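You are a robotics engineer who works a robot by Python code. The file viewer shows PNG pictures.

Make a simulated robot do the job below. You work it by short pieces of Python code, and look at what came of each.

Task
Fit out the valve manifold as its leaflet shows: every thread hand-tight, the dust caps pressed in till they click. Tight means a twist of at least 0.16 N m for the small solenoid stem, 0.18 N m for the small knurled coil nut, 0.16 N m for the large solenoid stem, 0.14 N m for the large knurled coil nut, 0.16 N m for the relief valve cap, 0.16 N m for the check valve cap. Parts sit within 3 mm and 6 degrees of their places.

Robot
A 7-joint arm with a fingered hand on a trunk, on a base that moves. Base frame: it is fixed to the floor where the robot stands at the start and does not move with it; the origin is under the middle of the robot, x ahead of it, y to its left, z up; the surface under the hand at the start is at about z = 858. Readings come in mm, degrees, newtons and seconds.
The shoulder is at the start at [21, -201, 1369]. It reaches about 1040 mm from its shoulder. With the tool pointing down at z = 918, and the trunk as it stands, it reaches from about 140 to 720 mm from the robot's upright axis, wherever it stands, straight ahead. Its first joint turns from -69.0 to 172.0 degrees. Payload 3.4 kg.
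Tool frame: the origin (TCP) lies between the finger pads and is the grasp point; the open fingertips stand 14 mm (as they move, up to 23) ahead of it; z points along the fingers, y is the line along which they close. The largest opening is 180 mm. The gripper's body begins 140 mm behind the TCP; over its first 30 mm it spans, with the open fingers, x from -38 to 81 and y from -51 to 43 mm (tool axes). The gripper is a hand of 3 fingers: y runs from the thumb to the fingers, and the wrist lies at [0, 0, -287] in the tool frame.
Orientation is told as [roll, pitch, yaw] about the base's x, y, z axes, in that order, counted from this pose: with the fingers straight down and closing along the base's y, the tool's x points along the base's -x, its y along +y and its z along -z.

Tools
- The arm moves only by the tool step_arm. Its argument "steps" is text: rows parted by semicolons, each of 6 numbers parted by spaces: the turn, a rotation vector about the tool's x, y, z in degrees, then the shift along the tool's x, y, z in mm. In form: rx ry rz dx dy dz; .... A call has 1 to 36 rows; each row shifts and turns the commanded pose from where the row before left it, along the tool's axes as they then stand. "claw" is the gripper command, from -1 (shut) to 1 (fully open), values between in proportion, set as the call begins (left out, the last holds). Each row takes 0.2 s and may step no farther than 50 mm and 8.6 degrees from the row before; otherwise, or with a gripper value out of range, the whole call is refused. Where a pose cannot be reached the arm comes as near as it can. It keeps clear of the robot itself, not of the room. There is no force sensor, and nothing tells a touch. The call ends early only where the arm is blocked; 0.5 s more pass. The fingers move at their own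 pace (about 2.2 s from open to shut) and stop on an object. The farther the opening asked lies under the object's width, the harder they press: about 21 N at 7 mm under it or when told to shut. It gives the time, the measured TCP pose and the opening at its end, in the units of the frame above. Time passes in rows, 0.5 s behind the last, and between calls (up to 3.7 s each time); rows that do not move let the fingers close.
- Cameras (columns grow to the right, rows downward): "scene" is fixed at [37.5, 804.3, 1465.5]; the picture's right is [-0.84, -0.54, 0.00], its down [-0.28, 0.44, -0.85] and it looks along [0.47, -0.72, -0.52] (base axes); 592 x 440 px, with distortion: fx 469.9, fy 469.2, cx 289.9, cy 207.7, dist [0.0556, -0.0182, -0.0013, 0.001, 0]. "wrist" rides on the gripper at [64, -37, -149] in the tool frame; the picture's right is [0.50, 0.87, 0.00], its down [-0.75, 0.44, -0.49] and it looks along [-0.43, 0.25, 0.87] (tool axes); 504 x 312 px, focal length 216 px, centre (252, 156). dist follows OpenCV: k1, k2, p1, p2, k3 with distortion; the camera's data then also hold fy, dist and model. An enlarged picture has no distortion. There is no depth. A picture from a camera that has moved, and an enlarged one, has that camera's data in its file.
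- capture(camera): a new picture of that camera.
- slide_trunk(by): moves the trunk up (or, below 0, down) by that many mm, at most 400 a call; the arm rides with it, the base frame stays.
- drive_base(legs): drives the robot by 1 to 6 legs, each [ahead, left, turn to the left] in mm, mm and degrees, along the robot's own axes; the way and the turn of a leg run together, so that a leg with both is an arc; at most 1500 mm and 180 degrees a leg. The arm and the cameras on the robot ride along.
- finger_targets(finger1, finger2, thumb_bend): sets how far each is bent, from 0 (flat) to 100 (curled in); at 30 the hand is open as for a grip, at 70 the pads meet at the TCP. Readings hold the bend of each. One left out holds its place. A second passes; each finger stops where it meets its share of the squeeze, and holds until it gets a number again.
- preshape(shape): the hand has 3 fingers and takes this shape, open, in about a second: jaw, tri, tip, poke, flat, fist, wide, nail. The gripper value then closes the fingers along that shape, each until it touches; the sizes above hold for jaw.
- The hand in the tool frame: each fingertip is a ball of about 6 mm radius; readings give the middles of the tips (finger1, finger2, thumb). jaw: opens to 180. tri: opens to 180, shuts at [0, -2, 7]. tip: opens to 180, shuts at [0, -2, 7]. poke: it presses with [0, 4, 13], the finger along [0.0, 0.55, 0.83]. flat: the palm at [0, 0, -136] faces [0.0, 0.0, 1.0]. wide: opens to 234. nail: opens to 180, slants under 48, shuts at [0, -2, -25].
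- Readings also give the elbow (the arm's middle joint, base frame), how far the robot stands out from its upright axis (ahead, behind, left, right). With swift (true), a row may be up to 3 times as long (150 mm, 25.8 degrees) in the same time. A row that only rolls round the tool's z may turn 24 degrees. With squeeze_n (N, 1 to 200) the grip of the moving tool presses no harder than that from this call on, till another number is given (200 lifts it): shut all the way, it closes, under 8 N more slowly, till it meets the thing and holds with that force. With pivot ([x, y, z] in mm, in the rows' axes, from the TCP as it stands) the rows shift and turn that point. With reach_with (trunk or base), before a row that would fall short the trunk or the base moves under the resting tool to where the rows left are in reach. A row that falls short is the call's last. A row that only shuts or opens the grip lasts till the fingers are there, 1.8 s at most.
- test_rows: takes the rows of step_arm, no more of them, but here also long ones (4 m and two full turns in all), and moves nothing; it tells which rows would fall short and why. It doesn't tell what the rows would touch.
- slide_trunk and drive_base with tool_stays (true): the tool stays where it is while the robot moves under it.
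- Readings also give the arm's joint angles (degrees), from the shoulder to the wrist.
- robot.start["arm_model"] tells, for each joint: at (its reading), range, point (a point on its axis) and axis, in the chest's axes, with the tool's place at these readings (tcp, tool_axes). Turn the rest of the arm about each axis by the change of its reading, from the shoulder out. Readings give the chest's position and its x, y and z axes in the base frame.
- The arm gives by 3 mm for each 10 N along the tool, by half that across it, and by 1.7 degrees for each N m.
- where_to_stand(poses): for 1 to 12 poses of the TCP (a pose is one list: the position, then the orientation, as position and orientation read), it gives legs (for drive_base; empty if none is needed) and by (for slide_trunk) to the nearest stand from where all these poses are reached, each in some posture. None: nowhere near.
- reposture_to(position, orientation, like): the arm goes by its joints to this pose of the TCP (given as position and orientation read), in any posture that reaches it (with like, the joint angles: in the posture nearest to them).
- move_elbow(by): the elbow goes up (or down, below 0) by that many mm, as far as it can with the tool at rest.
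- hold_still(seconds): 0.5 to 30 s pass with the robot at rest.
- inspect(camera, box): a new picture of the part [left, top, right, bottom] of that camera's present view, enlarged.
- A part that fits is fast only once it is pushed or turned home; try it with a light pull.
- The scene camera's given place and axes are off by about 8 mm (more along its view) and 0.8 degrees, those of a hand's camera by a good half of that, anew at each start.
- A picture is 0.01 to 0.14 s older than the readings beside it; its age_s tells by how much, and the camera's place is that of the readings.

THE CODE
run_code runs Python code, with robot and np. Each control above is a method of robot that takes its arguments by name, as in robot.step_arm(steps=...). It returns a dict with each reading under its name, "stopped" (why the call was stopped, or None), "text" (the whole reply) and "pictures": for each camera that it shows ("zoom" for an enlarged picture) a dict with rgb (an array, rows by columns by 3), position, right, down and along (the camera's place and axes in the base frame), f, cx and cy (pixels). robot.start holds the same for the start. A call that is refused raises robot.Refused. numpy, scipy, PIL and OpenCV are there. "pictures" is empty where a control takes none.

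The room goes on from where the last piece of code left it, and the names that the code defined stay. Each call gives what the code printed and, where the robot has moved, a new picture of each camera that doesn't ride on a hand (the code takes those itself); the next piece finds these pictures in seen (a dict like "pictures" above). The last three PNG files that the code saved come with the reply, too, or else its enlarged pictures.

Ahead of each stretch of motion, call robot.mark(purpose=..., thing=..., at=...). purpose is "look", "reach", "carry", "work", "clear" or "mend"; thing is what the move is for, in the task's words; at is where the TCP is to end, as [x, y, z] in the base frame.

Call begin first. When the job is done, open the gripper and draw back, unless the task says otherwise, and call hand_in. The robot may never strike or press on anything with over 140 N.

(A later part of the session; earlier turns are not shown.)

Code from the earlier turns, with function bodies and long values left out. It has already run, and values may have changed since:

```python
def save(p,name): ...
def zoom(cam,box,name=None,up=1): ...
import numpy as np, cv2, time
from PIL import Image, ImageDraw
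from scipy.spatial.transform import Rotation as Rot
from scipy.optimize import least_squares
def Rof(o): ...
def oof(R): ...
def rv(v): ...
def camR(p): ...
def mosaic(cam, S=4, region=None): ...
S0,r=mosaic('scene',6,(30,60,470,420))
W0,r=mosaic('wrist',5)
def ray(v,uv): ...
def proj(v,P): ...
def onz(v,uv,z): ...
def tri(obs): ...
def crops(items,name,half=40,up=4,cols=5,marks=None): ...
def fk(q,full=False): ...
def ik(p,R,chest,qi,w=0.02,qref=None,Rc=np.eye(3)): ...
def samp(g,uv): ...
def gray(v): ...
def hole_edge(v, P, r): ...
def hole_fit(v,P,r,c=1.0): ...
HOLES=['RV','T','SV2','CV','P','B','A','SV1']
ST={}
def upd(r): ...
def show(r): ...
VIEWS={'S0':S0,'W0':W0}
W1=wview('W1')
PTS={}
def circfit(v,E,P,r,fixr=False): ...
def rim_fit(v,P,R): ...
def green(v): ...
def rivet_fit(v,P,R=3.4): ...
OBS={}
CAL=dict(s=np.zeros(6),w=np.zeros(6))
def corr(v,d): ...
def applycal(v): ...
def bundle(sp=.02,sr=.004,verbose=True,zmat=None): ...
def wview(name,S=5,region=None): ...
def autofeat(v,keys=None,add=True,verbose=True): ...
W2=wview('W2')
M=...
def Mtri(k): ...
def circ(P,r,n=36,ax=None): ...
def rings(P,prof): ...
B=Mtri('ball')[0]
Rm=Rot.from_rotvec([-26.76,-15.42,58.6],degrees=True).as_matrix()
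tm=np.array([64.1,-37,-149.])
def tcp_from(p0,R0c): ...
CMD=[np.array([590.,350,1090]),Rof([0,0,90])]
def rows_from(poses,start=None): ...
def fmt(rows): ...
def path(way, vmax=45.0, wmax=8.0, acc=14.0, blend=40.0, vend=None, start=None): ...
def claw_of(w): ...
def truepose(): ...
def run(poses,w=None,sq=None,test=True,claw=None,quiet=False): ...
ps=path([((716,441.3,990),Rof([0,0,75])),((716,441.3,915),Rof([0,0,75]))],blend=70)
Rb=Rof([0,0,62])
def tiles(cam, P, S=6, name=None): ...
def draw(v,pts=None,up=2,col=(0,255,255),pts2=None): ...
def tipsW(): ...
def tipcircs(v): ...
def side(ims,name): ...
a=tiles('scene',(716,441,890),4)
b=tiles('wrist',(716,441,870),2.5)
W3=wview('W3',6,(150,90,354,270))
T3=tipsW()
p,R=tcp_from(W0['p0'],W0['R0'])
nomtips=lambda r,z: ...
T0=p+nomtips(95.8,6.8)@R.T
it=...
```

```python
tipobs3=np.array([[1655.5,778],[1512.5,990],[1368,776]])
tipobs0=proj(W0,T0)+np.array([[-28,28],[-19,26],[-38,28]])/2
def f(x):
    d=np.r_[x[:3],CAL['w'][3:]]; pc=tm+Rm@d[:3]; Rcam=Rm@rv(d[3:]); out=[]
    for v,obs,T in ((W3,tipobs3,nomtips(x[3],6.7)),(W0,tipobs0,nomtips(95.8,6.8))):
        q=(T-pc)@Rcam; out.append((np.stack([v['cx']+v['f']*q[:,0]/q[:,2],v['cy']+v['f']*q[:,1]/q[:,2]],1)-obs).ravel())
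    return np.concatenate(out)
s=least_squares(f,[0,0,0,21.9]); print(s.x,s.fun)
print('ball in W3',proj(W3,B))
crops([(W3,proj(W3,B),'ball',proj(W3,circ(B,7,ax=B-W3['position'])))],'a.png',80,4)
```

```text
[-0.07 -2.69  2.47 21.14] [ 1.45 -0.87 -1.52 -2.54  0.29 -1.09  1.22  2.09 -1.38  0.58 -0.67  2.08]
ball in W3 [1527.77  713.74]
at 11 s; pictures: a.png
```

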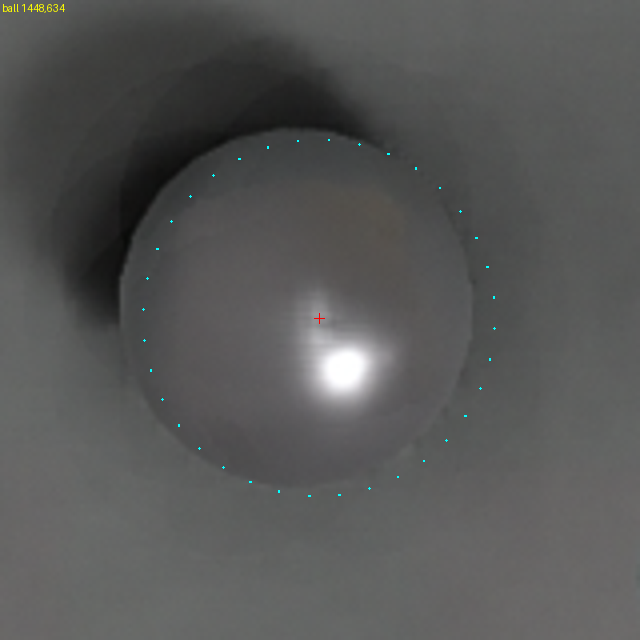

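```python
W3=wview('W3',6,(150,0,420,200))
HE=s.x[:3].copy()
autofeat(W3)
for k in M:
    PTS[k]=Mtri(k)[0]
    for n,uv in M[k]: OBS[n,k]=np.array(uv,float)
OBS['W3','ball']=np.array([1522,710.75]); del OBS['W1','ball']
import inspect as _i
def bundle(sp=1.5,sr=.1,verbose=True,zmat=(858,1.),showpts=True,she=(.3,.4,.8)):
    keys=sorted({k for _,k in OBS}); wv=sorted({n for n,_ in OBS if VIEWS[n]['cam']=='wrist'})
    x0=np.r_[CAL['s'],CAL['w'],np.concatenate([PTS[k] for k in keys]),np.concatenate([VIEWS[n].get('dv',np.zeros(6)) for n in wv])]
    ki={k:i for i,k in enumerate(keys)}; vi={n:i for i,n in enumerate(wv)}
    byv={}
    for (n,k),uv in OBS.items(): byv.setdefault(n,[]).append((ki[k],uv))
    wt=np.array([1 if k in HOLES else (1.6 if k[0]=='r' and k[1].isdigit() else 2.5) for k in keys])
    byv={n:(np.array([a for a,_ in l]),np.array([b for _,b in l])) for n,l in byv.items()}
    hi=[ki[k] for k in keys if k in HOLES]; ri=[ki[k] for k in keys if k[0]=='r' and k[1].isdigit()]
    def f(x,rep=False):
        P=x[12:12+3*len(keys)].reshape(-1,3); D=x[12+3*len(keys):].reshape(-1,6); out=[]
        for n,(ii,uv) in byv.items():
            v=VIEWS[n]
            if v['cam']=='scene': p,R=corr(v,x[:6])
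            else:
                p,R=corr(v,x[6:12]); d=D[vi[n]]; p=p+d[:3]; R=rv(d[3:])@R
            q=(P[ii]-p)@R; e=np.stack([v['cx']+v['f']*q[:,0]/q[:,2],v['cy']+v['f']*q[:,1]/q[:,2]],1)-uv
            sig=np.hypot(.3,.05*v['f']/q[:,2])[:,None]*wt[ii][:,None]
            if rep: print(n,'rms px %.2f'%np.sqrt((e**2).mean()),'max',keys[ii[np.argmax(np.abs(e).max(1))]],'%.2f'%np.abs(e).max(),len(ii),D[vi[n]] if n in vi else '')
            out.append((e/sig).ravel())
        out+=[x[:3]/[5,5,8],x[3:6]/.5,(x[6:9]-HE)/she,x[9:12]/.3,(P[hi,2]-P[hi,2].mean())/.05,(P[ri,2]-P[ri,2].mean())/.1,(D[:,:3]/sp).ravel(),(D[:,3:]/sr).ravel()]
        if zmat: out.append([(P[ri,2].mean()-zmat[0])/zmat[1]])
        return np.concatenate(out)
    s=least_squares(f,x0,loss='soft_l1',f_scale=2,x_scale='jac')
    x=s.x; CAL['s']=x[:6]; CAL['w']=x[6:12]
    for k in keys: PTS[k]=x[12+3*ki[k]:15+3*ki[k]].copy()
    for n in wv: VIEWS[n]['dv']=x[12+3*len(keys)+6*vi[n]:][:6].copy()
    for v in VIEWS.values(): applycal(v)
    C=np.linalg.pinv(s.jac.T@s.jac); sd=np.sqrt(np.diag(C))
    if verbose:
        f(x,True); print('cost',s.cost,'scene',CAL['s'],sd[:6],'\nwrist',CAL['w'],sd[6:12])
        if showpts:
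            for k in keys: print(k,PTS[k],sd[12+3*ki[k]:15+3*ki[k]])
bundle()
Image.fromarray(W3['rgb']).resize((1512,936),Image.LANCZOS).save('b.png')
```

```text
r8 True [-3.02 -3.24] r 3.84 sd 0.13 n 45
S0 rms px 0.09 max r2 0.19 22 
W0 rms px 0.06 max r5 0.14 14 [-0.5   0.69  0.13  0.05  0.    0.07]
W1 rms px 0.10 max sp4 0.30 13 [ 0.45 -0.18  0.47 -0.06 -0.07 -0.05]
W2 rms px 0.14 max sp4 0.33 9 [-0.33  0.83 -0.38 -0.01  0.02 -0.01]
W3 rms px 0.09 max ball 0.15 2 [ 0.51 -0.95  0.39 -0.02 -0.   -0.01]
cost 6.578941025597467 scene [ 3.71 -7.77 -1.23 -0.47 -0.1  -0.39] [2.06 1.12 2.09 0.04 0.11 0.07] 
wrist [-0.07 -2.66  2.34 -0.4  -0.15 -0.11] [0.3  0.39 0.72 0.08 0.09 0.12]
A [458.22  20.34 921.7 ] [0.88 0.89 0.79]
B [458.66 -15.67 921.7 ] [0.9  0.9  0.79]
CV [ 459.94 -119.69  921.69] [0.96 0.94 0.79]
P [459.1  -51.68 921.69] [0.91 0.91 0.79]
RV [ 514.41 -159.03  921.68] [0.99 0.98 0.79]
SV1 [512.48   1.   921.69] [0.88 0.9  0.79]
SV2 [513.47 -79.02 921.69] [0.92 0.93 0.79]
T [ 460.63 -177.73  921.69] [1.02 0.99 0.79]
ball [715.75 437.18 856.07] [1.23 1.27 0.94]
r1 [ 381.95 -531.87  857.51] [1.57 1.45 0.85]
r2 [ 378.7  -269.78  857.49] [1.18 1.1  0.84]
r3 [ 693.95 -528.04  857.51] [1.63 1.53 0.85]
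r4 [ 690.66 -266.    857.5 ] [1.3  1.22 0.85]
r5 [616.09 111.33 857.5 ] [0.92 0.97 0.84]
r6 [374.   108.44 857.51] [0.94 0.95 0.84]
r7 [370.74 370.49 857.5 ] [1.12 1.12 0.85]
r8 [612.73 373.49 857.49] [1.09 1.12 0.84]
sp1 [611.43  61.89 866.73] [0.95 0.99 0.94]
sp2 [425.51 317.59 875.37] [1.05 1.06 0.89]
sp3 [393.7  354.08 874.9 ] [1.11 1.11 0.89]
sp4 [343.23 428.07 866.89] [1.22 1.21 0.89]
spoolG [386.91 421.55 871.36] [1.19 1.19 0.9 ]
spoolK [434.48 424.   871.41] [1.17 1.17 0.9 ]
at 11 s; pictures: b.png
```

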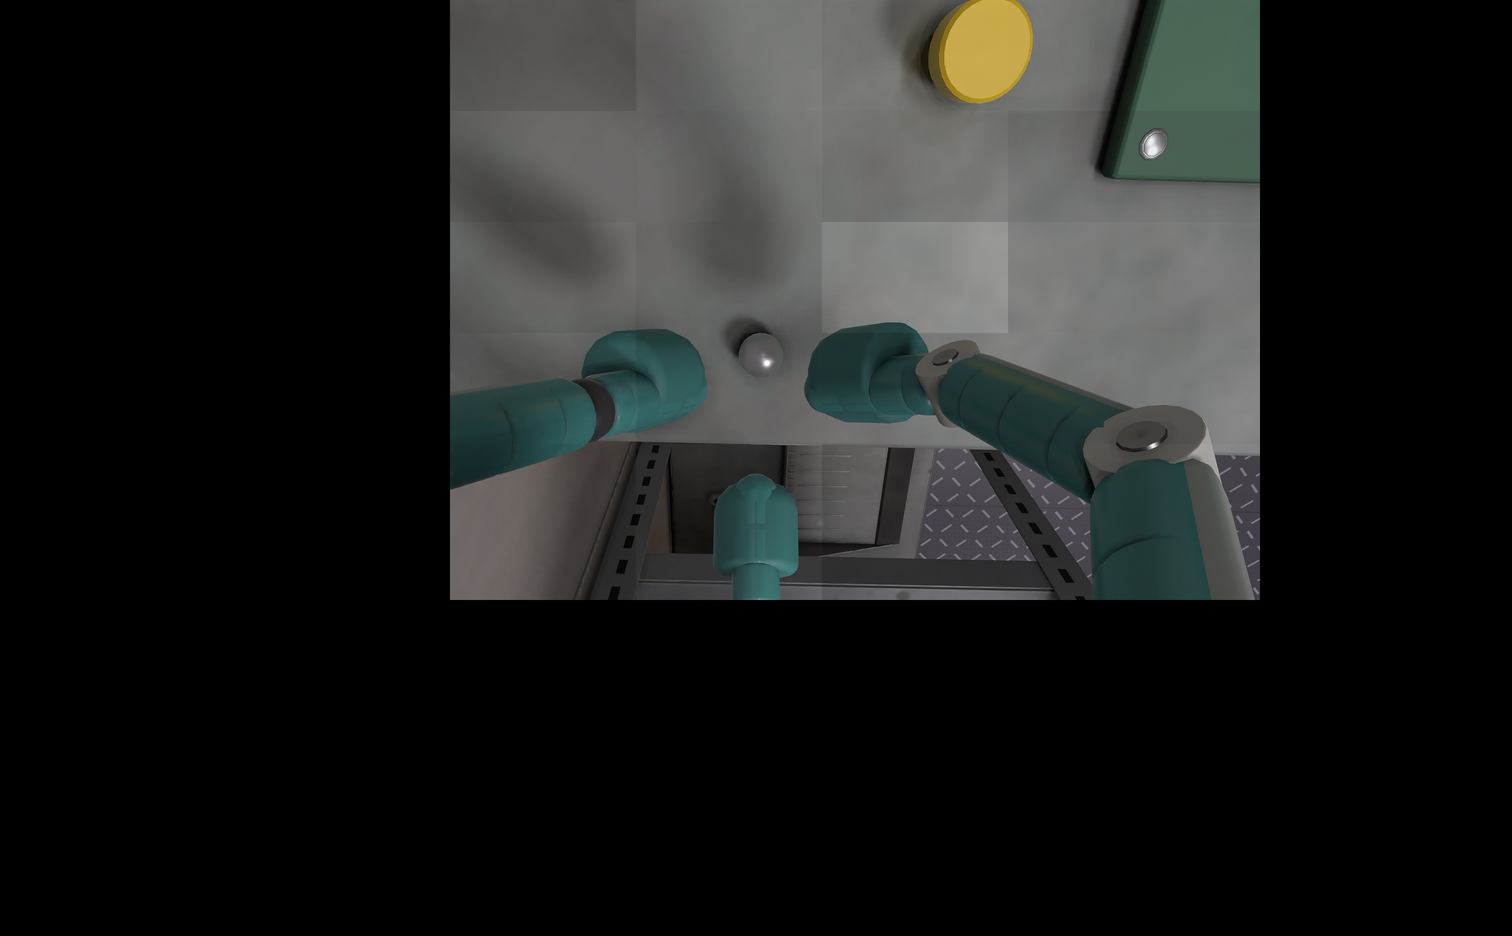

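```python
W0['cmd']=None; W1['cmd']=None; W2['cmd']=(np.array([590.,350,1090]),Rof([0,0,90])); W3['cmd']=(CMD[0].copy(),CMD[1].copy())
def prior_of(v):
    p,R=tcp_from(v['p0'],v['R0']); L=[(p,R),v['tcp']]+([v['cmd']] if v.get('cmd') is not None else [])
    pm=np.mean([a for a,_ in L],0); Rmn=Rot.from_matrix(np.array([b for _,b in L])).mean().as_matrix()
    return np.r_[pm+Rmn@tm-v['p0'],Rot.from_matrix(Rmn@R.T).as_rotvec(degrees=True)]
def hand_of(v):
    # hand pose from an adjusted wrist view
    R=v['R']@(Rm@rv(CAL['w'][3:])).T; return v['position']-R@(tm+Rm@CAL['w'][:3]),R
def bundle(sp=.45,sr=.07,verbose=True,zmat=(858,.5),showpts=True,she=(.3,.4,.8)):
    keys=sorted({k for _,k in OBS}); wv=sorted({n for n,_ in OBS if VIEWS[n]['cam']=='wrist'})
    x0=np.r_[CAL['s'],CAL['w'],np.concatenate([PTS[k] for k in keys]),np.concatenate([VIEWS[n].get('dv',np.zeros(6)) for n in wv])]
    ki={k:i for i,k in enumerate(keys)}; vi={n:i for i,n in enumerate(wv)}; PR=np.array([prior_of(VIEWS[n]) for n in wv])
    byv={}
    for (n,k),uv in OBS.items(): byv.setdefault(n,[]).append((ki[k],uv))
    wt=np.array([1 if k in HOLES else (1.6 if k[0]=='r' and k[1].isdigit() else 2.5) for k in keys])
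    byv={n:(np.array([a for a,_ in l]),np.array([b for _,b in l])) for n,l in byv.items()}
    hi=[ki[k] for k in keys if k in HOLES]; ri=[ki[k] for k in keys if k[0]=='r' and k[1].isdigit()]
    def f(x,rep=False):
        P=x[12:12+3*len(keys)].reshape(-1,3); D=x[12+3*len(keys):].reshape(-1,6); out=[]
        for n,(ii,uv) in byv.items():
            v=VIEWS[n]
            if v['cam']=='scene': p,R=corr(v,x[:6])
            else:
                p,R=corr(v,x[6:12]); d=D[vi[n]]; p=p+d[:3]; R=rv(d[3:])@R
            q=(P[ii]-p)@R; e=np.stack([v['cx']+v['f']*q[:,0]/q[:,2],v['cy']+v['f']*q[:,1]/q[:,2]],1)-uv
            sig=np.hypot(.2,.04*v['f']/q[:,2])[:,None]*wt[ii][:,None]
            if rep: print(n,'rms px %.2f'%np.sqrt((e**2).mean()),'max',keys[ii[np.argmax(np.abs(e).max(1))]],'%.2f'%np.abs(e).max(),len(ii),D[vi[n]]-PR[vi[n]] if n in vi else '')
            out.append((e/sig).ravel())
        out+=[x[:3]/[5,5,8],x[3:6]/.5,(x[6:9]-HE)/she,x[9:12]/.3,(P[hi,2]-P[hi,2].mean())/.03,(P[ri,2]-P[ri,2].mean())/.1,((D-PR)[:,:3]/sp).ravel(),((D-PR)[:,3:]/sr).ravel()]
        out.append([(P[ri,2].mean()-zmat[0])/zmat[1],(np.linalg.norm(P[ki['SV1']]-P[ki['RV']])-160)/.05])
        return np.concatenate(out)
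    s=least_squares(f,x0,loss='soft_l1',f_scale=2,x_scale='jac')
    x=s.x; CAL['s']=x[:6]; CAL['w']=x[6:12]
    for k in keys: PTS[k]=x[12+3*ki[k]:15+3*ki[k]].copy()
    for n in wv: VIEWS[n]['dv']=x[12+3*len(keys)+6*vi[n]:][:6].copy()
    for v in VIEWS.values(): applycal(v)
    C=np.linalg.pinv(s.jac.T@s.jac); sd=np.sqrt(np.diag(C))
    if verbose:
        f(x,True); print('cost',s.cost,'scene',CAL['s'],sd[:6],'\nwrist',CAL['w'],sd[6:12])
        if showpts:
            for k in keys: print(k,PTS[k],sd[12+3*ki[k]:15+3*ki[k]])
for it_ in range(2):
    bundle(verbose=it_==1)
    s_=least_squares(f,[0,0,0,21.9]); HE=s_.x[:3].copy(); print(s_.x,np.abs(s_.fun).max())
p,R=hand_of(W3); print('hand',p,oof(R),'cmd',CMD[0],'ball-hand',PTS['ball']-p)
```

```text
[ 0.22 -2.36  2.5  21.13] 4.4429753771755145
S0 rms px 0.09 max sp1 0.19 22 
W0 rms px 0.05 max r5 0.10 14 [-0.16  0.49  0.1   0.01  0.01  0.05]
W1 rms px 0.09 max sp4 0.24 13 [ 0.33 -0.42  0.19 -0.02 -0.06 -0.04]
W2 rms px 0.18 max ball 0.40 9 [-0.19  0.2  -0.35 -0.01  0.01  0.03]
W3 rms px 0.22 max ball 0.33 2 [ 0.06 -0.2   0.17 -0.02  0.01 -0.03]
cost 10.814267966773954 scene [ 5.87 -8.12 -1.44 -0.47 -0.22 -0.46] [1.02 0.69 0.79 0.03 0.06 0.04] 
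wrist [ 0.21 -2.16  2.49 -0.4  -0.09 -0.25] [0.27 0.38 0.52 0.05 0.06 0.07]
A [458.34  20.34 922.  ] [0.4  0.43 0.43]
B [458.87 -15.67 921.99] [0.41 0.43 0.43]
CV [ 460.4  -119.68  921.99] [0.46 0.43 0.43]
P [459.39 -51.68 921.99] [0.43 0.43 0.43]
RV [ 514.96 -158.86  921.98] [0.49 0.45 0.43]
SV1 [512.64   1.13 921.99] [0.41 0.45 0.43]
SV2 [513.82 -78.87 921.99] [0.44 0.45 0.43]
T [ 461.24 -177.7   921.99] [0.5  0.45 0.43]
ball [714.81 437.81 856.45] [0.54 0.6  0.52]
r1 [ 383.45 -531.91  857.81] [0.8  0.56 0.44]
r2 [ 379.55 -269.94  857.76] [0.58 0.47 0.44]
r3 [ 695.38 -527.33  857.8 ] [0.87 0.67 0.45]
r4 [ 691.48 -265.35  857.79] [0.71 0.62 0.45]
r5 [615.99 111.72 857.8 ] [0.43 0.51 0.44]
r6 [373.94 108.17 857.8 ] [0.42 0.45 0.44]
r7 [370.03 370.2  857.79] [0.5  0.46 0.44]
r8 [612.03 373.82 857.77] [0.49 0.51 0.44]
sp1 [611.46  62.27 867.04] [0.47 0.53 0.53]
sp2 [424.93 317.45 875.66] [0.48 0.46 0.49]
sp3 [393.03 353.86 875.19] [0.51 0.47 0.49]
sp4 [342.39 427.69 867.13] [0.55 0.49 0.48]
spoolG [386.07 421.31 871.66] [0.56 0.49 0.5 ]
spoolK [433.64 423.88 871.7 ] [0.55 0.49 0.5 ]
[ 0.22 -2.35  2.5  21.13] 4.223790682883191
hand [716.13 441.42 905.81] [ 0.07  0.09 62.08] cmd [716.  441.3 905. ] ball-hand [ -1.33  -3.61 -49.36]
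at 11 s; pictures: none, as the robot has not moved
```

```python
r=run(path([((714.7,437.7,885),Rb),((714.7,437.7,863.8),Rb)],blend=10,vmax=20,acc=8))
B=PTS['ball']
a=tiles('scene',B+[0,0,10],6); b=tiles('wrist',B,4)
side([draw(a,tipcircs(a),1.5,pts2=circ(B,7,ax=B-a['position'])),draw(b,tipcircs(b),1.5,pts2=circ(B,7,ax=B-b['position']))],'a.png')
```

```text
stopped: None | t 12.4 pos [714.9, 438.6, 864.3] ori [0.1, 0.1, 62.3] w 35.7 q [68.5, 1.6, -80.1, 39.5, -111.1, 79.1, 66.2] tips [[20.9, 12.3, 7.2], [-21.7, 11.7, 7.1], [0.0, -24.2, 6.7]]
["joints allow a turn about the tool's z of: [110.0, -230.0]"]
  true [714.04 437.89 863.48] [ 0.11  0.09 62.26] true-cmd [-0.66  0.19 -0.32] [-0.02  0.14  0.26]
at 12 s; pictures: scene, a.png
```

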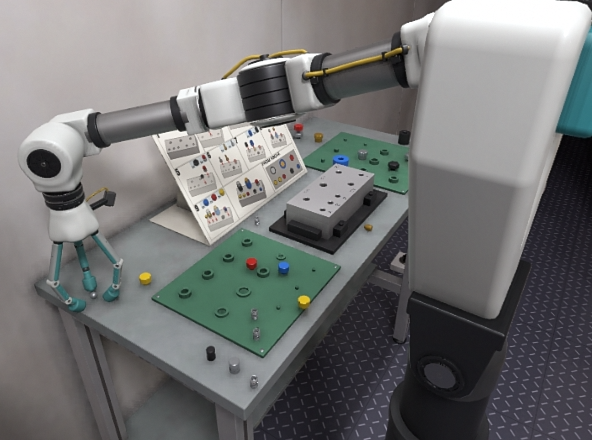

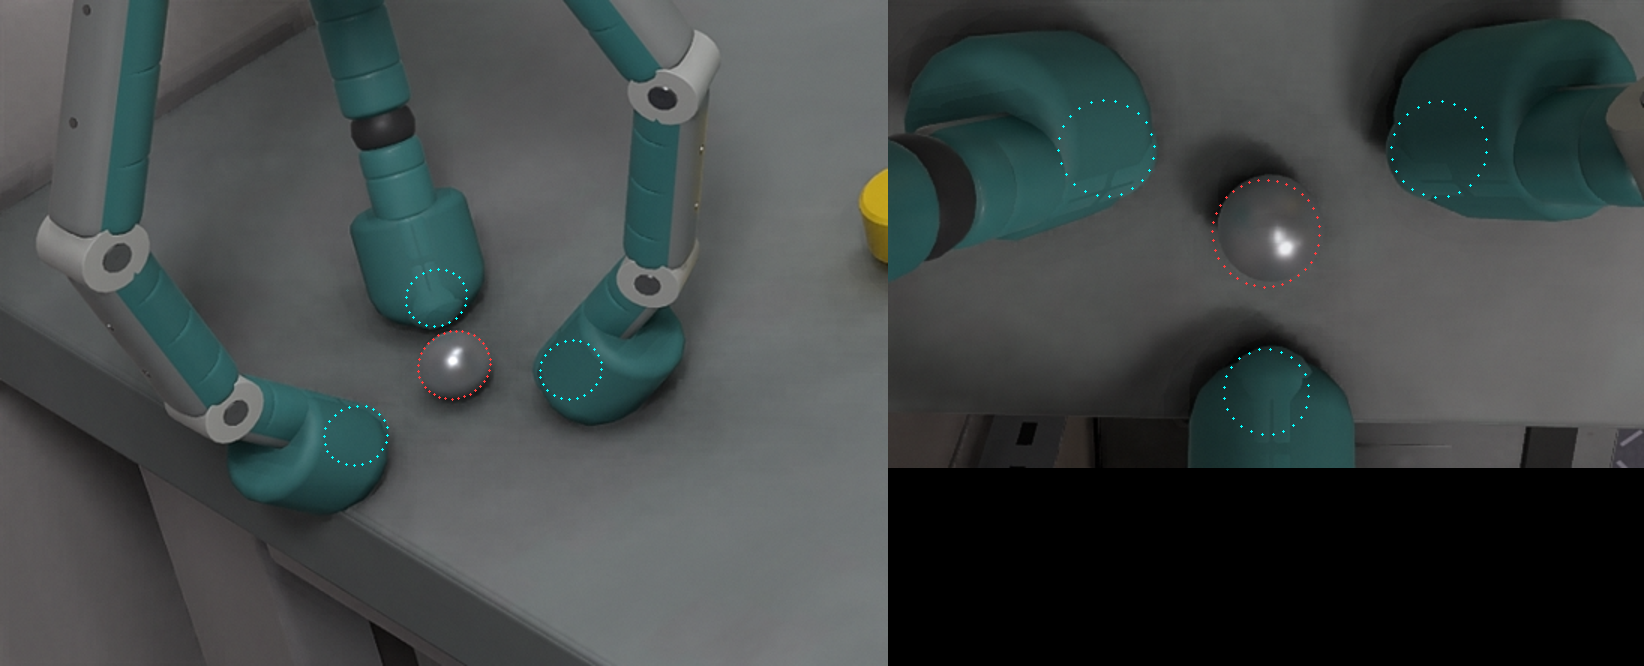

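```python
def grip(sq,claw=-1.,n=1):
    r=upd(robot.step_arm(steps='; '.join(['0 0 0 0 0 0']*n),claw=claw,squeeze_n=sq)); show(r); ST['true']=truepose(); print('  bend',r['bend'],'true',ST['true'][0]); return r
r=grip(8)
a=tiles('scene',B+[0,0,10],6); b=tiles('wrist',B,4)
side([draw(a,tipcircs(a),1.5,pts2=circ(B,7,ax=B-a['position'])),draw(b,tipcircs(b),1.5,pts2=circ(B,7,ax=B-b['position']))],'a.png')
```

```text
stopped: None | t 13.3 pos [714.6, 438.9, 864.2] ori [0.0, 0.1, 62.2] w 17.0 q [68.5, 1.6, -80.1, 39.6, -111.1, 79.1, 66.3] tips [[12.9, 7.2, 8.0], [-13.1, 8.2, 7.5], [-0.3, -14.1, 6.4]]
["joints allow a turn about the tool's z of: [110.0, -230.0]"]
  bend [66.0, 66.0, 67.0] true [713.78 438.11 863.33]
at 13 s; pictures: scene, a.png
```

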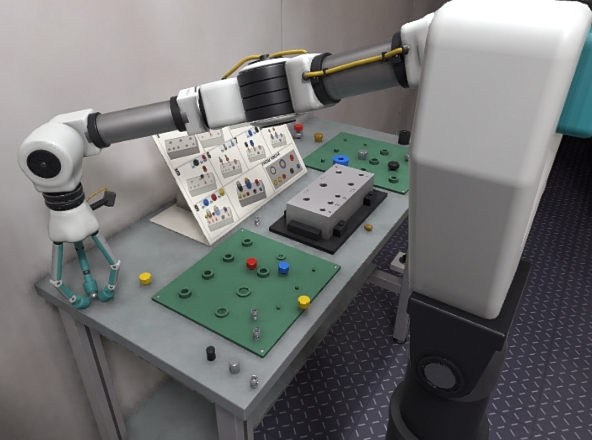

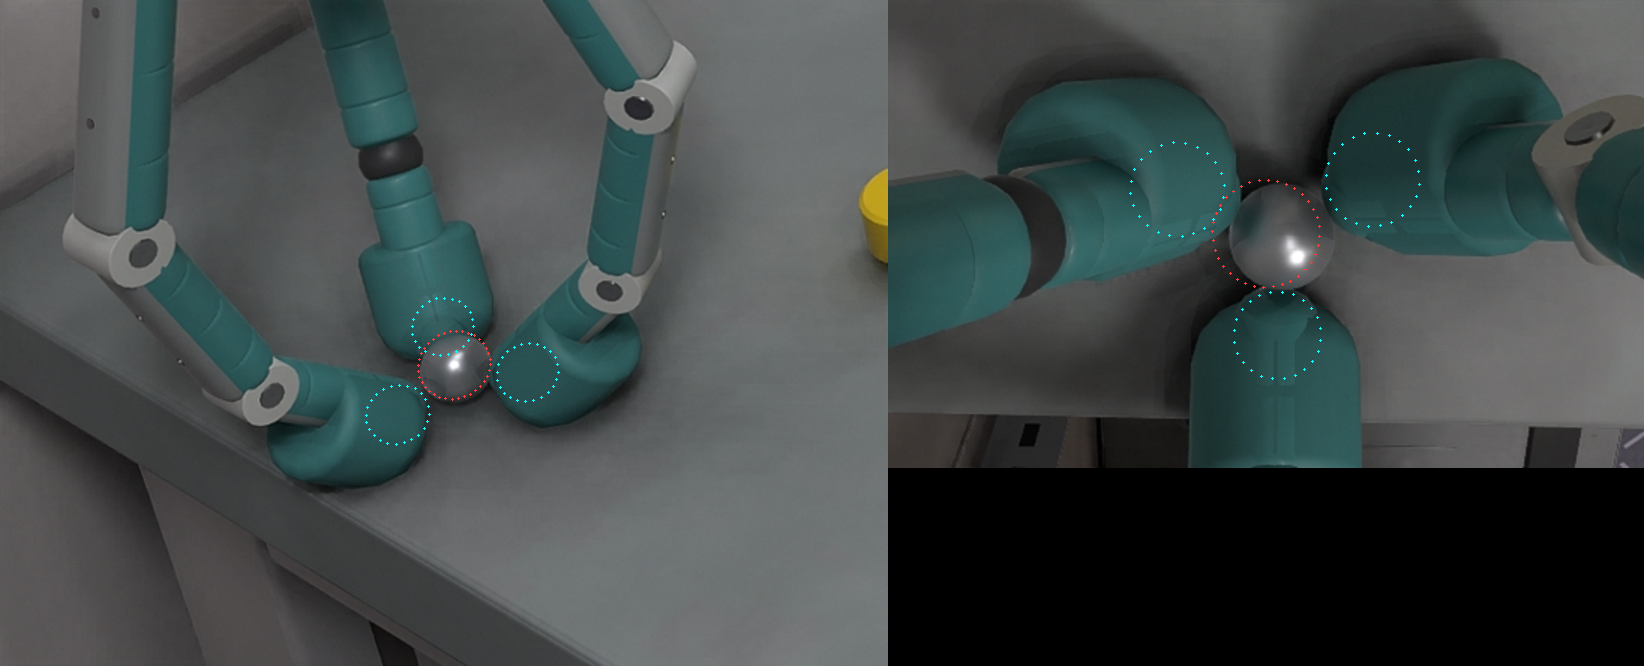

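```python
Rw=Rof([0,0,30]); CV=PTS['CV']
robot.mark(purpose='carry',thing='check valve ball',at=[460.4,-119.7,937])
r=run(path([((714.7,437.7,960),Rb),((560,230,1005),Rof([0,0,50])),((CV[0],CV[1],1000),Rw),((CV[0],CV[1],948),Rw)],blend=70))
def wview(name,S=5,region=None):
    v,r=mosaic('wrist',S,region); v['tcp']=(np.array(ST['position']),Rof(ST['orientation'])); v['tips']=np.array(ST['fingertips']); v['name']=name; VIEWS[name]=v
    v['cmd']=(CMD[0].copy(),CMD[1].copy()); v['p0']=v['position'].copy(); v['R0']=v['R'].copy(); v['dv']=prior_of(v); applycal(v); return v
W4=wview('W4',4)
autofeat(W4)
Image.fromarray(W4['rgb']).resize((1512,936),Image.LANCZOS).save('b.png')
a=tiles('scene',CV+[0,0,15],6); draw(a,tipcircs(a),2,pts2=circ(CV,8.45)).save('a.png')
```

```text
stopped: None | t 18.0 pos [458.6, -118.1, 948.3] ori [-0.1, -0.1, 30.2] w 11.0 q [54.9, 89.6, -74.1, 100.1, -94.2, 70.9, 71.2] tips [[10.2, 6.8, 7.0], [-9.7, 6.0, 7.6], [-0.5, -8.8, 7.3]]
["joints allow a turn about the tool's z of: [100.0, -240.0]"]
  true [ 460.51 -119.3   948.36] [-0.12 -0.03 30.21] true-cmd [0.11 0.37 0.36] [-0.09 -0.09  0.21]
RV False [-2.38 -1.86] r 8.20 sd 0.09 n 48
T True [-2.81 -3.05] r 7.33 sd 0.03 n 71
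SV2 True [-2.91 -1.7 ] r 9.87 sd 0.08 n 61
P True [-2.5  -1.21] r 7.27 sd 0.08 n 72
B True [-2.51 -0.95] r 7.28 sd 0.07 n 65
A True [-2.64 -0.83] r 7.29 sd 0.07 n 56
SV1 False [-2.79 -1.1 ] r 8.39 sd 0.09 n 33
r5 False [-3.59 -0.72] r 3.60 sd 0.33 n 38
at 18 s; pictures: scene, b.png, a.png
```

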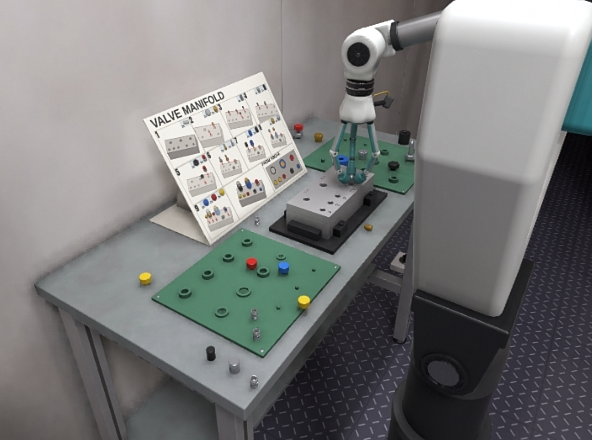

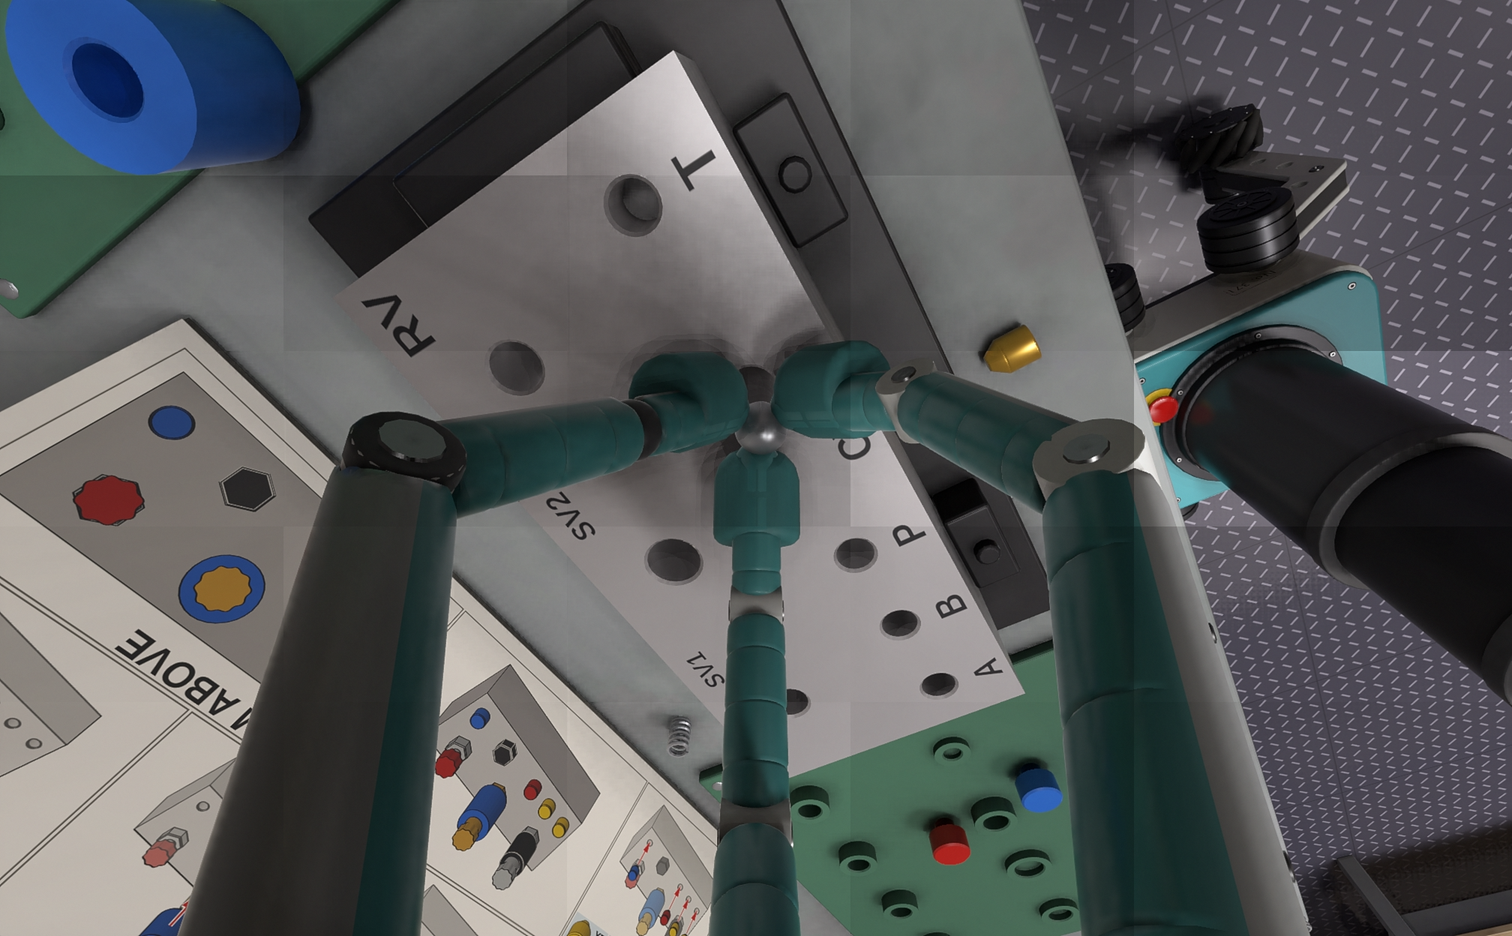

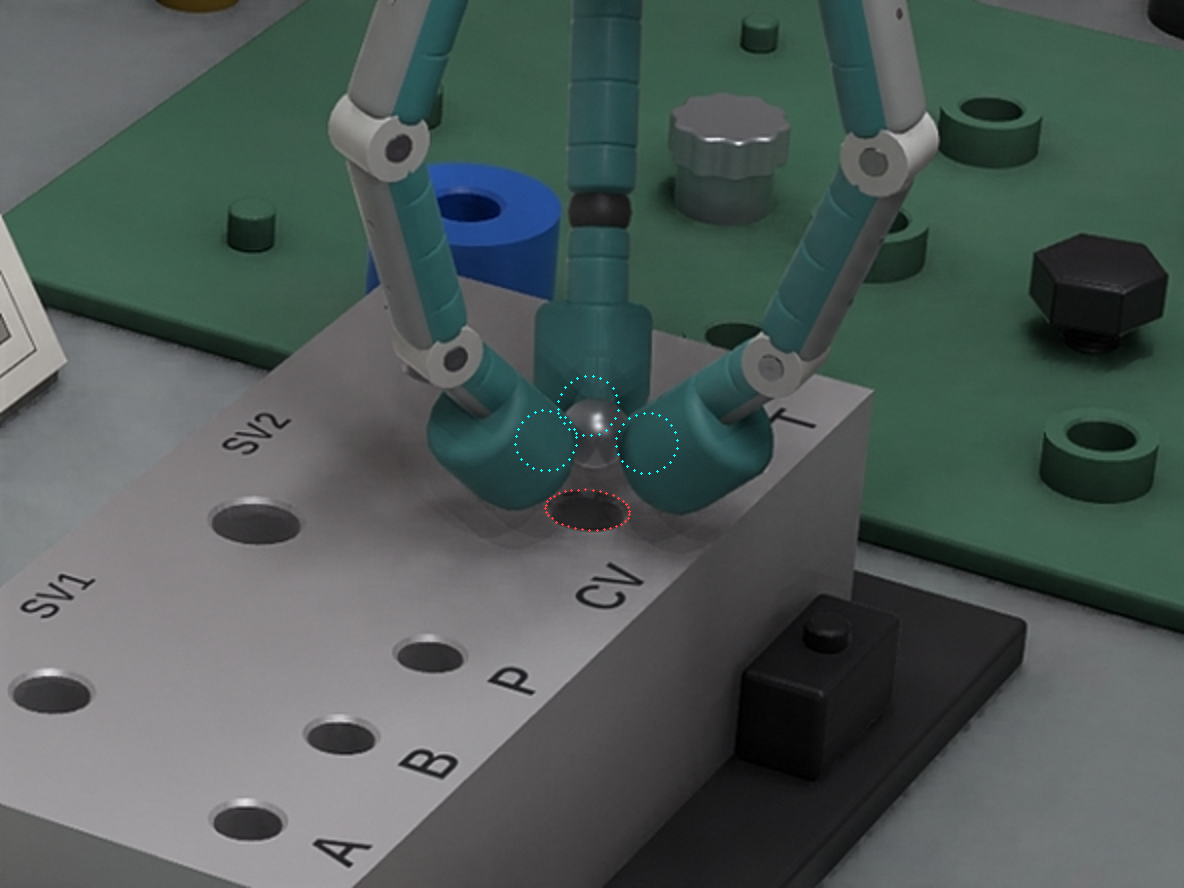

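```python
bundle(showpts=False)
CV=PTS['CV']
def wtile(P,ref,S=6):
    v=tiles('wrist',P,S); v['dv']=ref['dv']; 
    assert np.allclose(v['p0'],ref['p0'],atol=.11),(v['p0'],ref['p0'])
    applycal(v); return v
a=tiles('scene',CV+[0,0,15],6); b=wtile(CV+[0,0,18],W4)
Pb,e=tri([(a,(297.5,216)),(W4,(1016,570.7))]); print(Pb,e,'hand',hand_of(W4)[0],'CV',CV)
crops([(a,proj(a,Pb),'s',proj(a,circ(Pb,7,ax=Pb-a['position']))),(b,proj(b,Pb),'w',proj(b,circ(Pb,7,ax=Pb-b['position'])))],'a.png',70,4)
Pp=onz(S0,(2208,1366),856.8); print(Pp)
pw=wtile(Pp,W4); VIEWS['pw']=pw
crops([(S0,proj(S0,Pp),'s'),(pw,proj(pw,Pp),'w'),(W0,proj(W0,Pp),'w0')],'b.png',70,4)
```

```text
S0 rms px 0.09 max sp1 0.20 22 
W0 rms px 0.04 max r5 0.09 14 [-0.08  0.31  0.12  0.01  0.    0.02]
W1 rms px 0.09 max sp1 0.24 13 [ 0.31 -0.57  0.22 -0.02 -0.06 -0.06]
W2 rms px 0.18 max ball 0.39 9 [-0.16  0.15 -0.34 -0.02  0.01  0.01]
W3 rms px 0.23 max ball 0.33 2 [ 0.04 -0.26  0.17 -0.03  0.01 -0.03]
W4 rms px 0.04 max SV2 0.07 5 [-0.08  0.37 -0.03  0.01 -0.01  0.08]
cost 12.276004123301735 scene [ 6.14 -8.19 -1.38 -0.48 -0.24 -0.47] [0.97 0.69 0.77 0.03 0.06 0.04] 
wrist [ 0.21 -2.08  2.57 -0.4  -0.07 -0.28] [0.27 0.38 0.5  0.05 0.05 0.06]
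[ 458.9  -116.84  941.52] [0.0968788448905169, 0.09687884489046567] hand [ 459.69 -118.59  948.2 ] CV [ 460.51 -119.79  921.98]
[380.35 -61.65 856.8 ]
at 18 s; pictures: a.png, b.png
```

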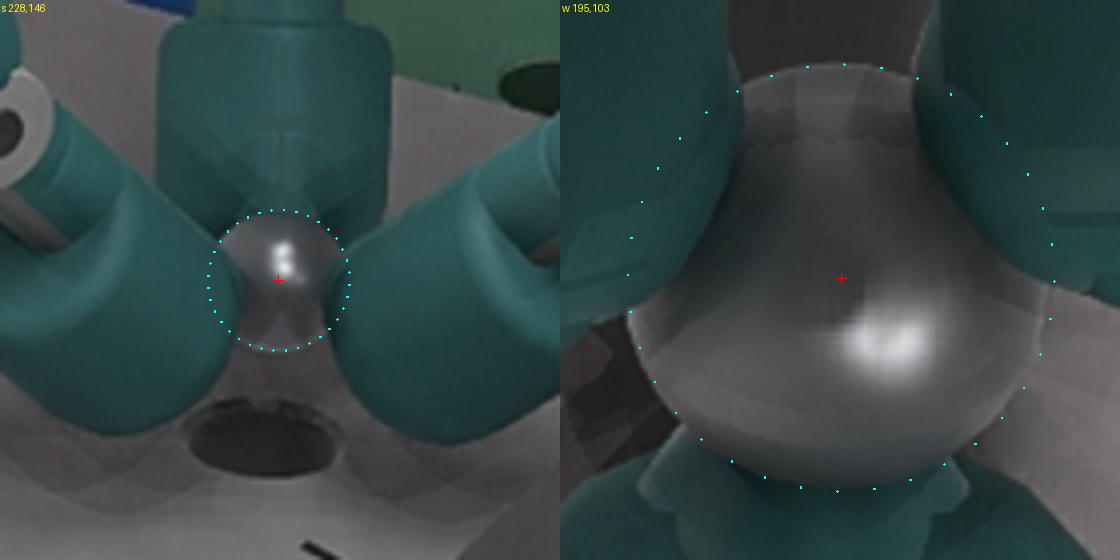

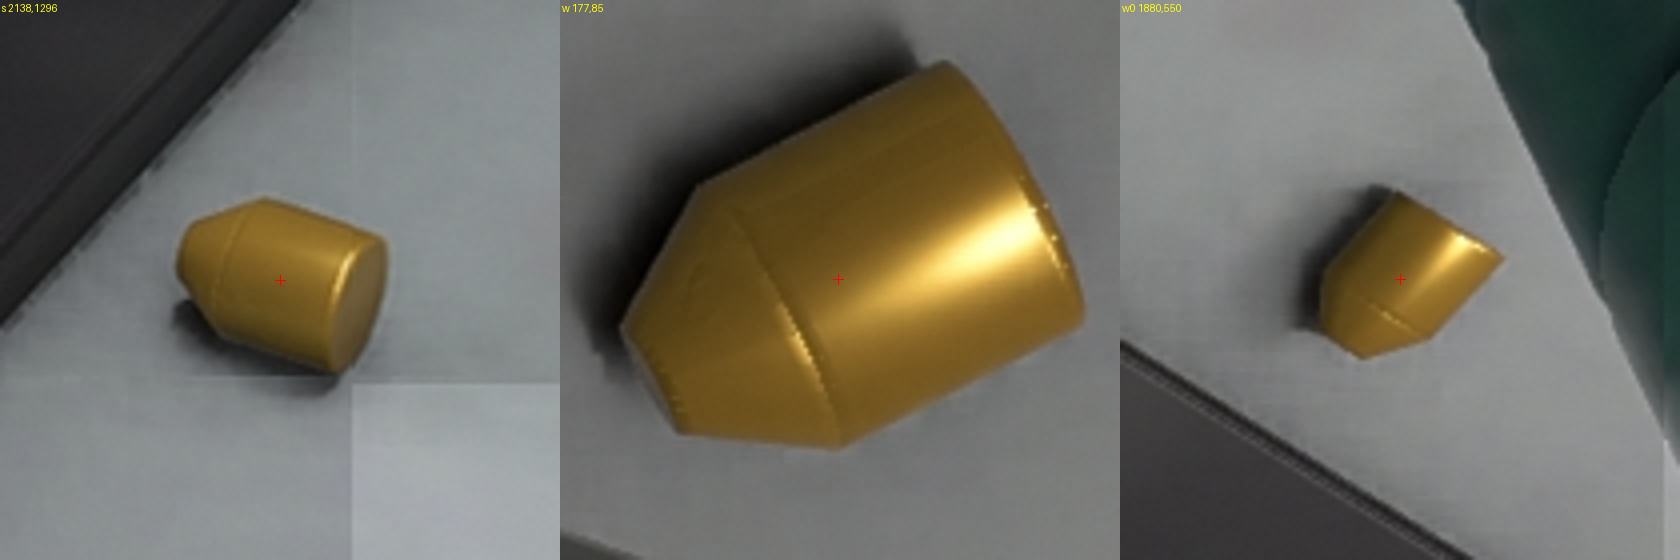

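```python
d=CV-Pb; tgt=CMD[0]+[d[0],d[1],-11.7]
r=run(path([(CMD[0]+[d[0],d[1],-5],Rw),(tgt,Rw)],blend=4,vmax=8,acc=4))
Pb2=np.r_[CV[:2],Pb[2]-11.7]
a=tiles('scene',CV+[0,0,15],6); b=tiles('wrist',Pb2,6)
crops([(a,proj(a,Pb2),'s',np.r_[proj(a,circ(Pb2,7,ax=Pb2-a['position'])),proj(a,circ(CV,8.45))]),(b,proj(b,Pb2),'w',np.r_[proj(b,circ(Pb2,7,ax=Pb2-b['position'])),proj(b,circ(CV,8.45))])],'a.png',100,3)
```

```text
stopped: None | t 19.2 pos [462.6, -122.0, 935.4] ori [-0.1, 0.0, 30.3] w 11.2 q [54.1, 88.7, -74.7, 98.5, -94.4, 69.5, 70.5] tips [[10.2, 6.8, 7.0], [-9.7, 6.0, 7.6], [-0.5, -8.8, 7.3]]
["joints allow a turn about the tool's z of: [100.0, -240.0]"]
  true [ 462.39 -123.02  935.74] [-0.13 -0.11 30.21] true-cmd [ 0.38 -0.4  -0.56] [-0.06 -0.16  0.21]
at 19 s; pictures: scene, a.png
```

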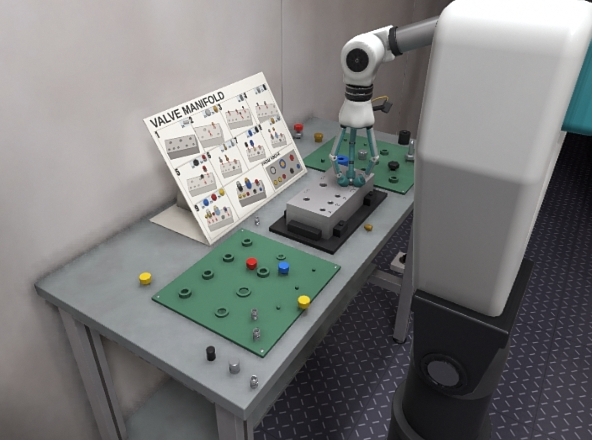

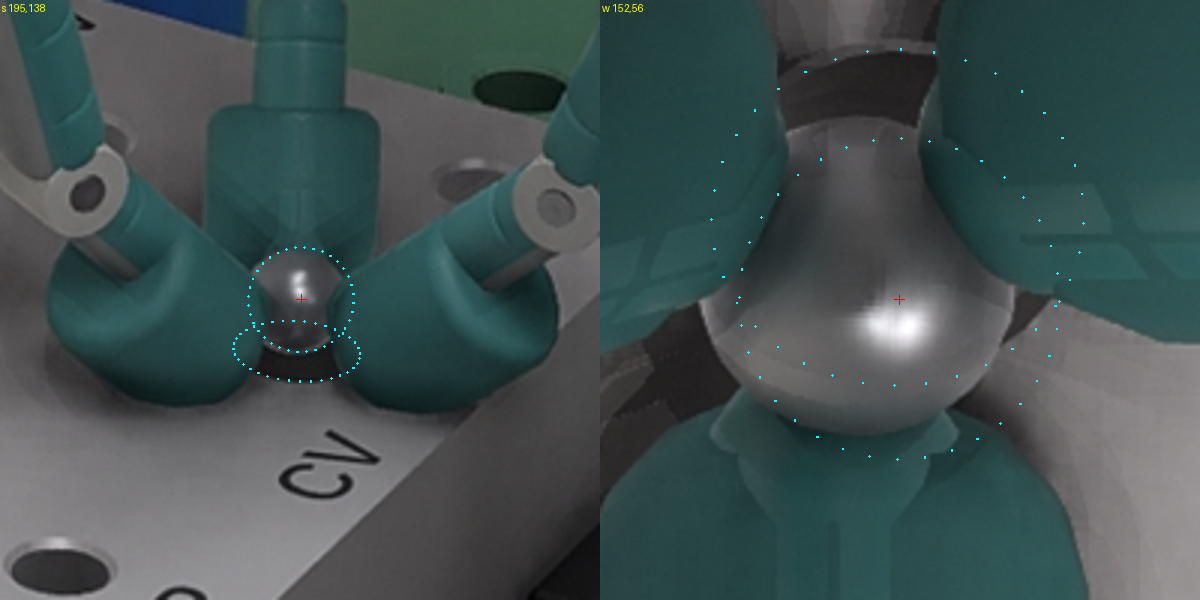

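```python
robot.mark(purpose='clear',thing='check valve ball',at=[float(x) for x in CMD[0]])
r=grip(8,claw_of(34))
a=tiles('scene',CV+[0,0,15],6); b=tiles('wrist',CV,4)
side([draw(a,None,1.3),draw(b,None,1.5)],'a.png')
```

```text
stopped: None | t 21.8 pos [462.6, -121.1, 936.0] ori [-0.1, 0.0, 30.3] w 35.1 q [54.1, 88.8, -74.6, 98.6, -94.5, 69.6, 70.6] tips [[21.2, 13.0, 6.9], [-20.9, 13.1, 7.0], [-0.1, -23.5, 7.0]]
["joints allow a turn about the tool's z of: [100.0, -240.0]"]
  bend [62.0, 62.0, 62.0] true [ 461.69 -122.66  936.29]
at 22 s; pictures: scene, a.png
```

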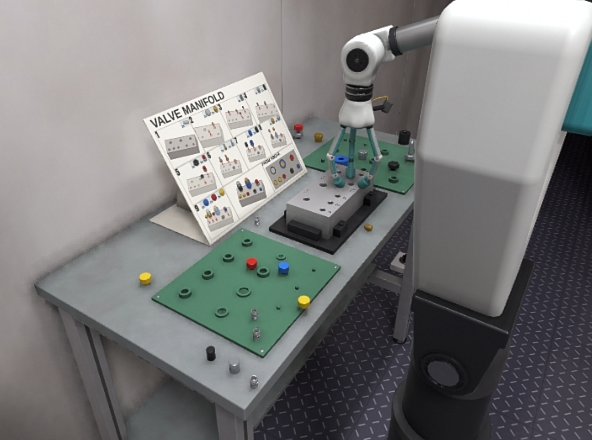

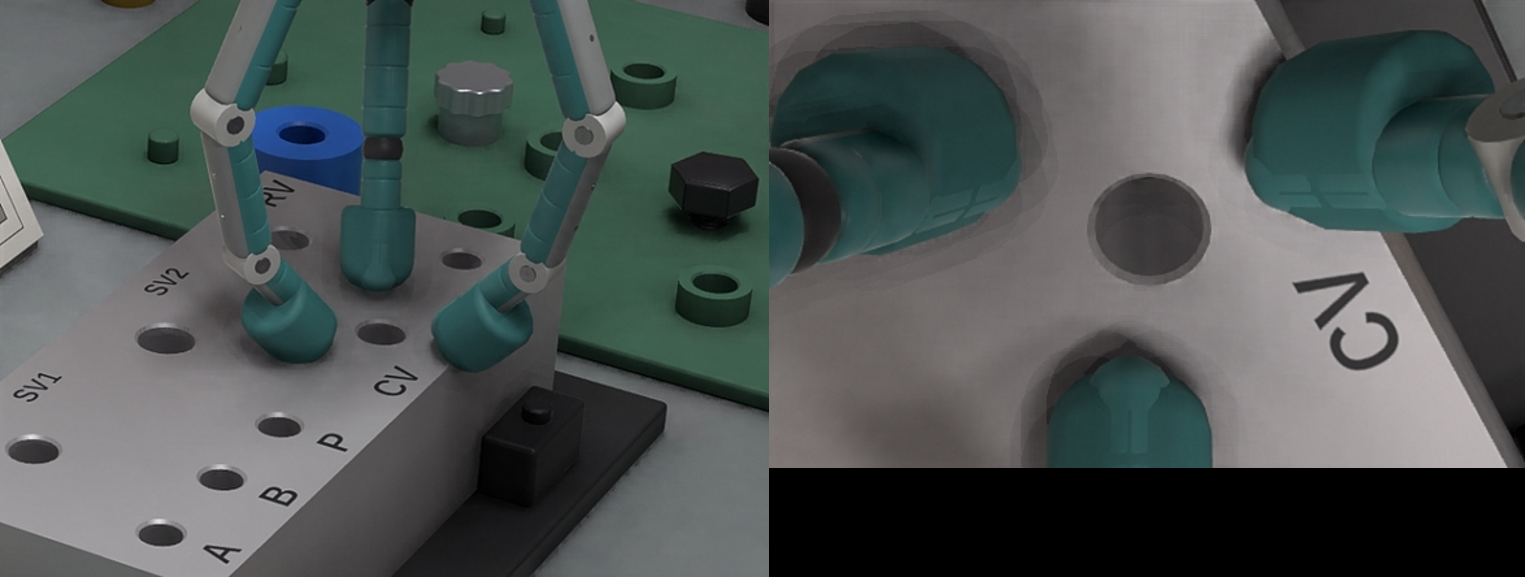

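```python
def yellow_contour(v,P,half):
    uv=proj(v,P); x,y=int(uv[0]),int(uv[1]); x0,y0=max(x-half,0),max(y-half,0)
    a=v['rgb'][y0:y+half,x0:x+half].astype(np.float32); a=cv2.resize(a,None,fx=4,fy=4,interpolation=cv2.INTER_CUBIC)
    m=((a[...,0]-a[...,2])/(a.sum(2)/3+10)>.35).astype(np.uint8)
    cs,_=cv2.findContours(m,cv2.RETR_EXTERNAL,cv2.CHAIN_APPROX_NONE); c=max(cs,key=cv2.contourArea)[:,0]
    return (c[::6]+.5)/4+[x0,y0]
def hulldist(pts,E):
    h=cv2.convexHull(pts.astype(np.float32))[:,0].astype(float); 
    idx=cv2.convexHull(pts.astype(np.float32),returnPoints=False)[:,0]; h=pts[idx]
    e=np.roll(h,-1,0)-h; n=np.stack([e[:,1],-e[:,0]],1); n/=np.linalg.norm(n,axis=1)[:,None]+1e-12
    if ((h.mean(0)-h)*n).sum(1).mean()>0: n=-n
    return ((E[:,None]-h[None])*n[None]).sum(2).max(1)
def popmodel(F,a,r=7,Lc=13,L=20,rt=3): return np.r_[circ(F,r-.3,72,a),circ(F+a*.3,r,72,a),circ(F+a*Lc,r,72,a),circ(F+a*L,rt,72,a)]
pw['dv']=W4['dv']; applycal(pw)
Es=[(v,yellow_contour(v,Pp,h)) for v,h in ((S0,50),(pw,90),(W0,50))]
def fp(x):
    a=np.array([np.cos(x[3]),np.sin(x[3]),0]); m=popmodel(x[:3],a,*x[4:])
    return np.concatenate([hulldist(proj(v,m),E)*np.linalg.norm(Pp-v['position'])/v['f'] for v,E in Es])
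s=least_squares(fp,[371,-62,856.8,0,7,13,20,3],diff_step=1e-4,loss='soft_l1',f_scale=.2); print(s.x,np.degrees(s.x[3]),s.fun.std())
PF=s.x[:3].copy(); PA=np.array([np.cos(s.x[3]),np.sin(s.x[3]),0]); PDIM=s.x[4:]
# table edge, base plate, block
for nm,uv,z in [('edge',(1030,20),850),('edge',(1130,340),850),('plate',(778,0),860),('plate',(945,350),860),('blk',(675,51),922),('blk',(1024,693),922),('blk',(338,293),922),('clamp',(788,95),880),('clamp',(847,217),880)]: print(nm,onz(W4,np.array(uv)/.75,z))
chest=np.array(ST['chest position']); Rc=np.array(ST['chest axes']).T; qa=np.array(ST['joint angles'])
def Rzy(z,y):
    z=np.array(z,float);z/=np.linalg.norm(z);y=np.array(y,float);y-=z*(y@z);y/=np.linalg.norm(y);return np.stack([np.cross(y,z),y,z],1)
for th in (45,50,55):
    t=np.radians(th); Rp=Rzy(PA*np.sin(t)+[0,0,-np.cos(t)],PA*np.cos(t)+[0,0,np.sin(t)])
    for qi in (qa,[20,60,-60,110,-60,40,150],[-20,50,-20,110,-60,40,150]):
        q,e=ik(PF+PA*6,Rp,chest,qi,Rc=Rc); print(th,q.round(),round(e,2),(Rc@fk(q,1)[2][3]+chest).round())
```

```text
[372.03 -61.79 857.02   0.02   7.03  11.93  17.64   3.07] 1.2800525306640143 0.18295324218278564
edge [ 339.17 -159.39  850.  ]
edge [337.2  -40.02 850.  ]
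plate [ 405.53 -201.67  860.  ]
plate [402.21 -76.16 860.  ]
blk [ 434.45 -199.96  922.  ]
blk [431.45  39.31 922.  ]
blk [ 542.2  -198.77  922.  ]
clamp [ 415.07 -179.2   880.  ]
clamp [ 414.62 -141.07  880.  ]
45 [  27.   96. -107.  115.  -67.  -38.  148.] 0.01 [  88. -212. 1375.]
45 [-66.  41.  14. 126.  -0. -20.  42.] 0.02 [-147.  -85. 1225.]
45 [ -60.   32.   31.  116. -115.   26.  155.] 0.01 [-158.  -48. 1188.]
50 [  25.   94. -107.  113.  -72.  -45.  153.] 0.01 [  94. -212. 1361.]
50 [ -62.   34.   27.  113. -102.   14.  143.] 0.02 [-162.  -53. 1199.]
50 [ -62.   33.   27.  113. -102.   14.  142.] 0.01 [-162.  -51. 1198.]
55 [  22.   91. -108.  110.  -77.  -52.  156.] 0.01 [ 101. -211. 1345.]
55 [ -66.   43.   22.  112. -119.   -0.  165.] 9.27 [-137.  -98. 1231.]
55 [-62.  32.  16. 112. -49.   2.  84.] 0.0 [-170.  -38. 1194.]
at 22 s; pictures: none, as the robot has not moved
```

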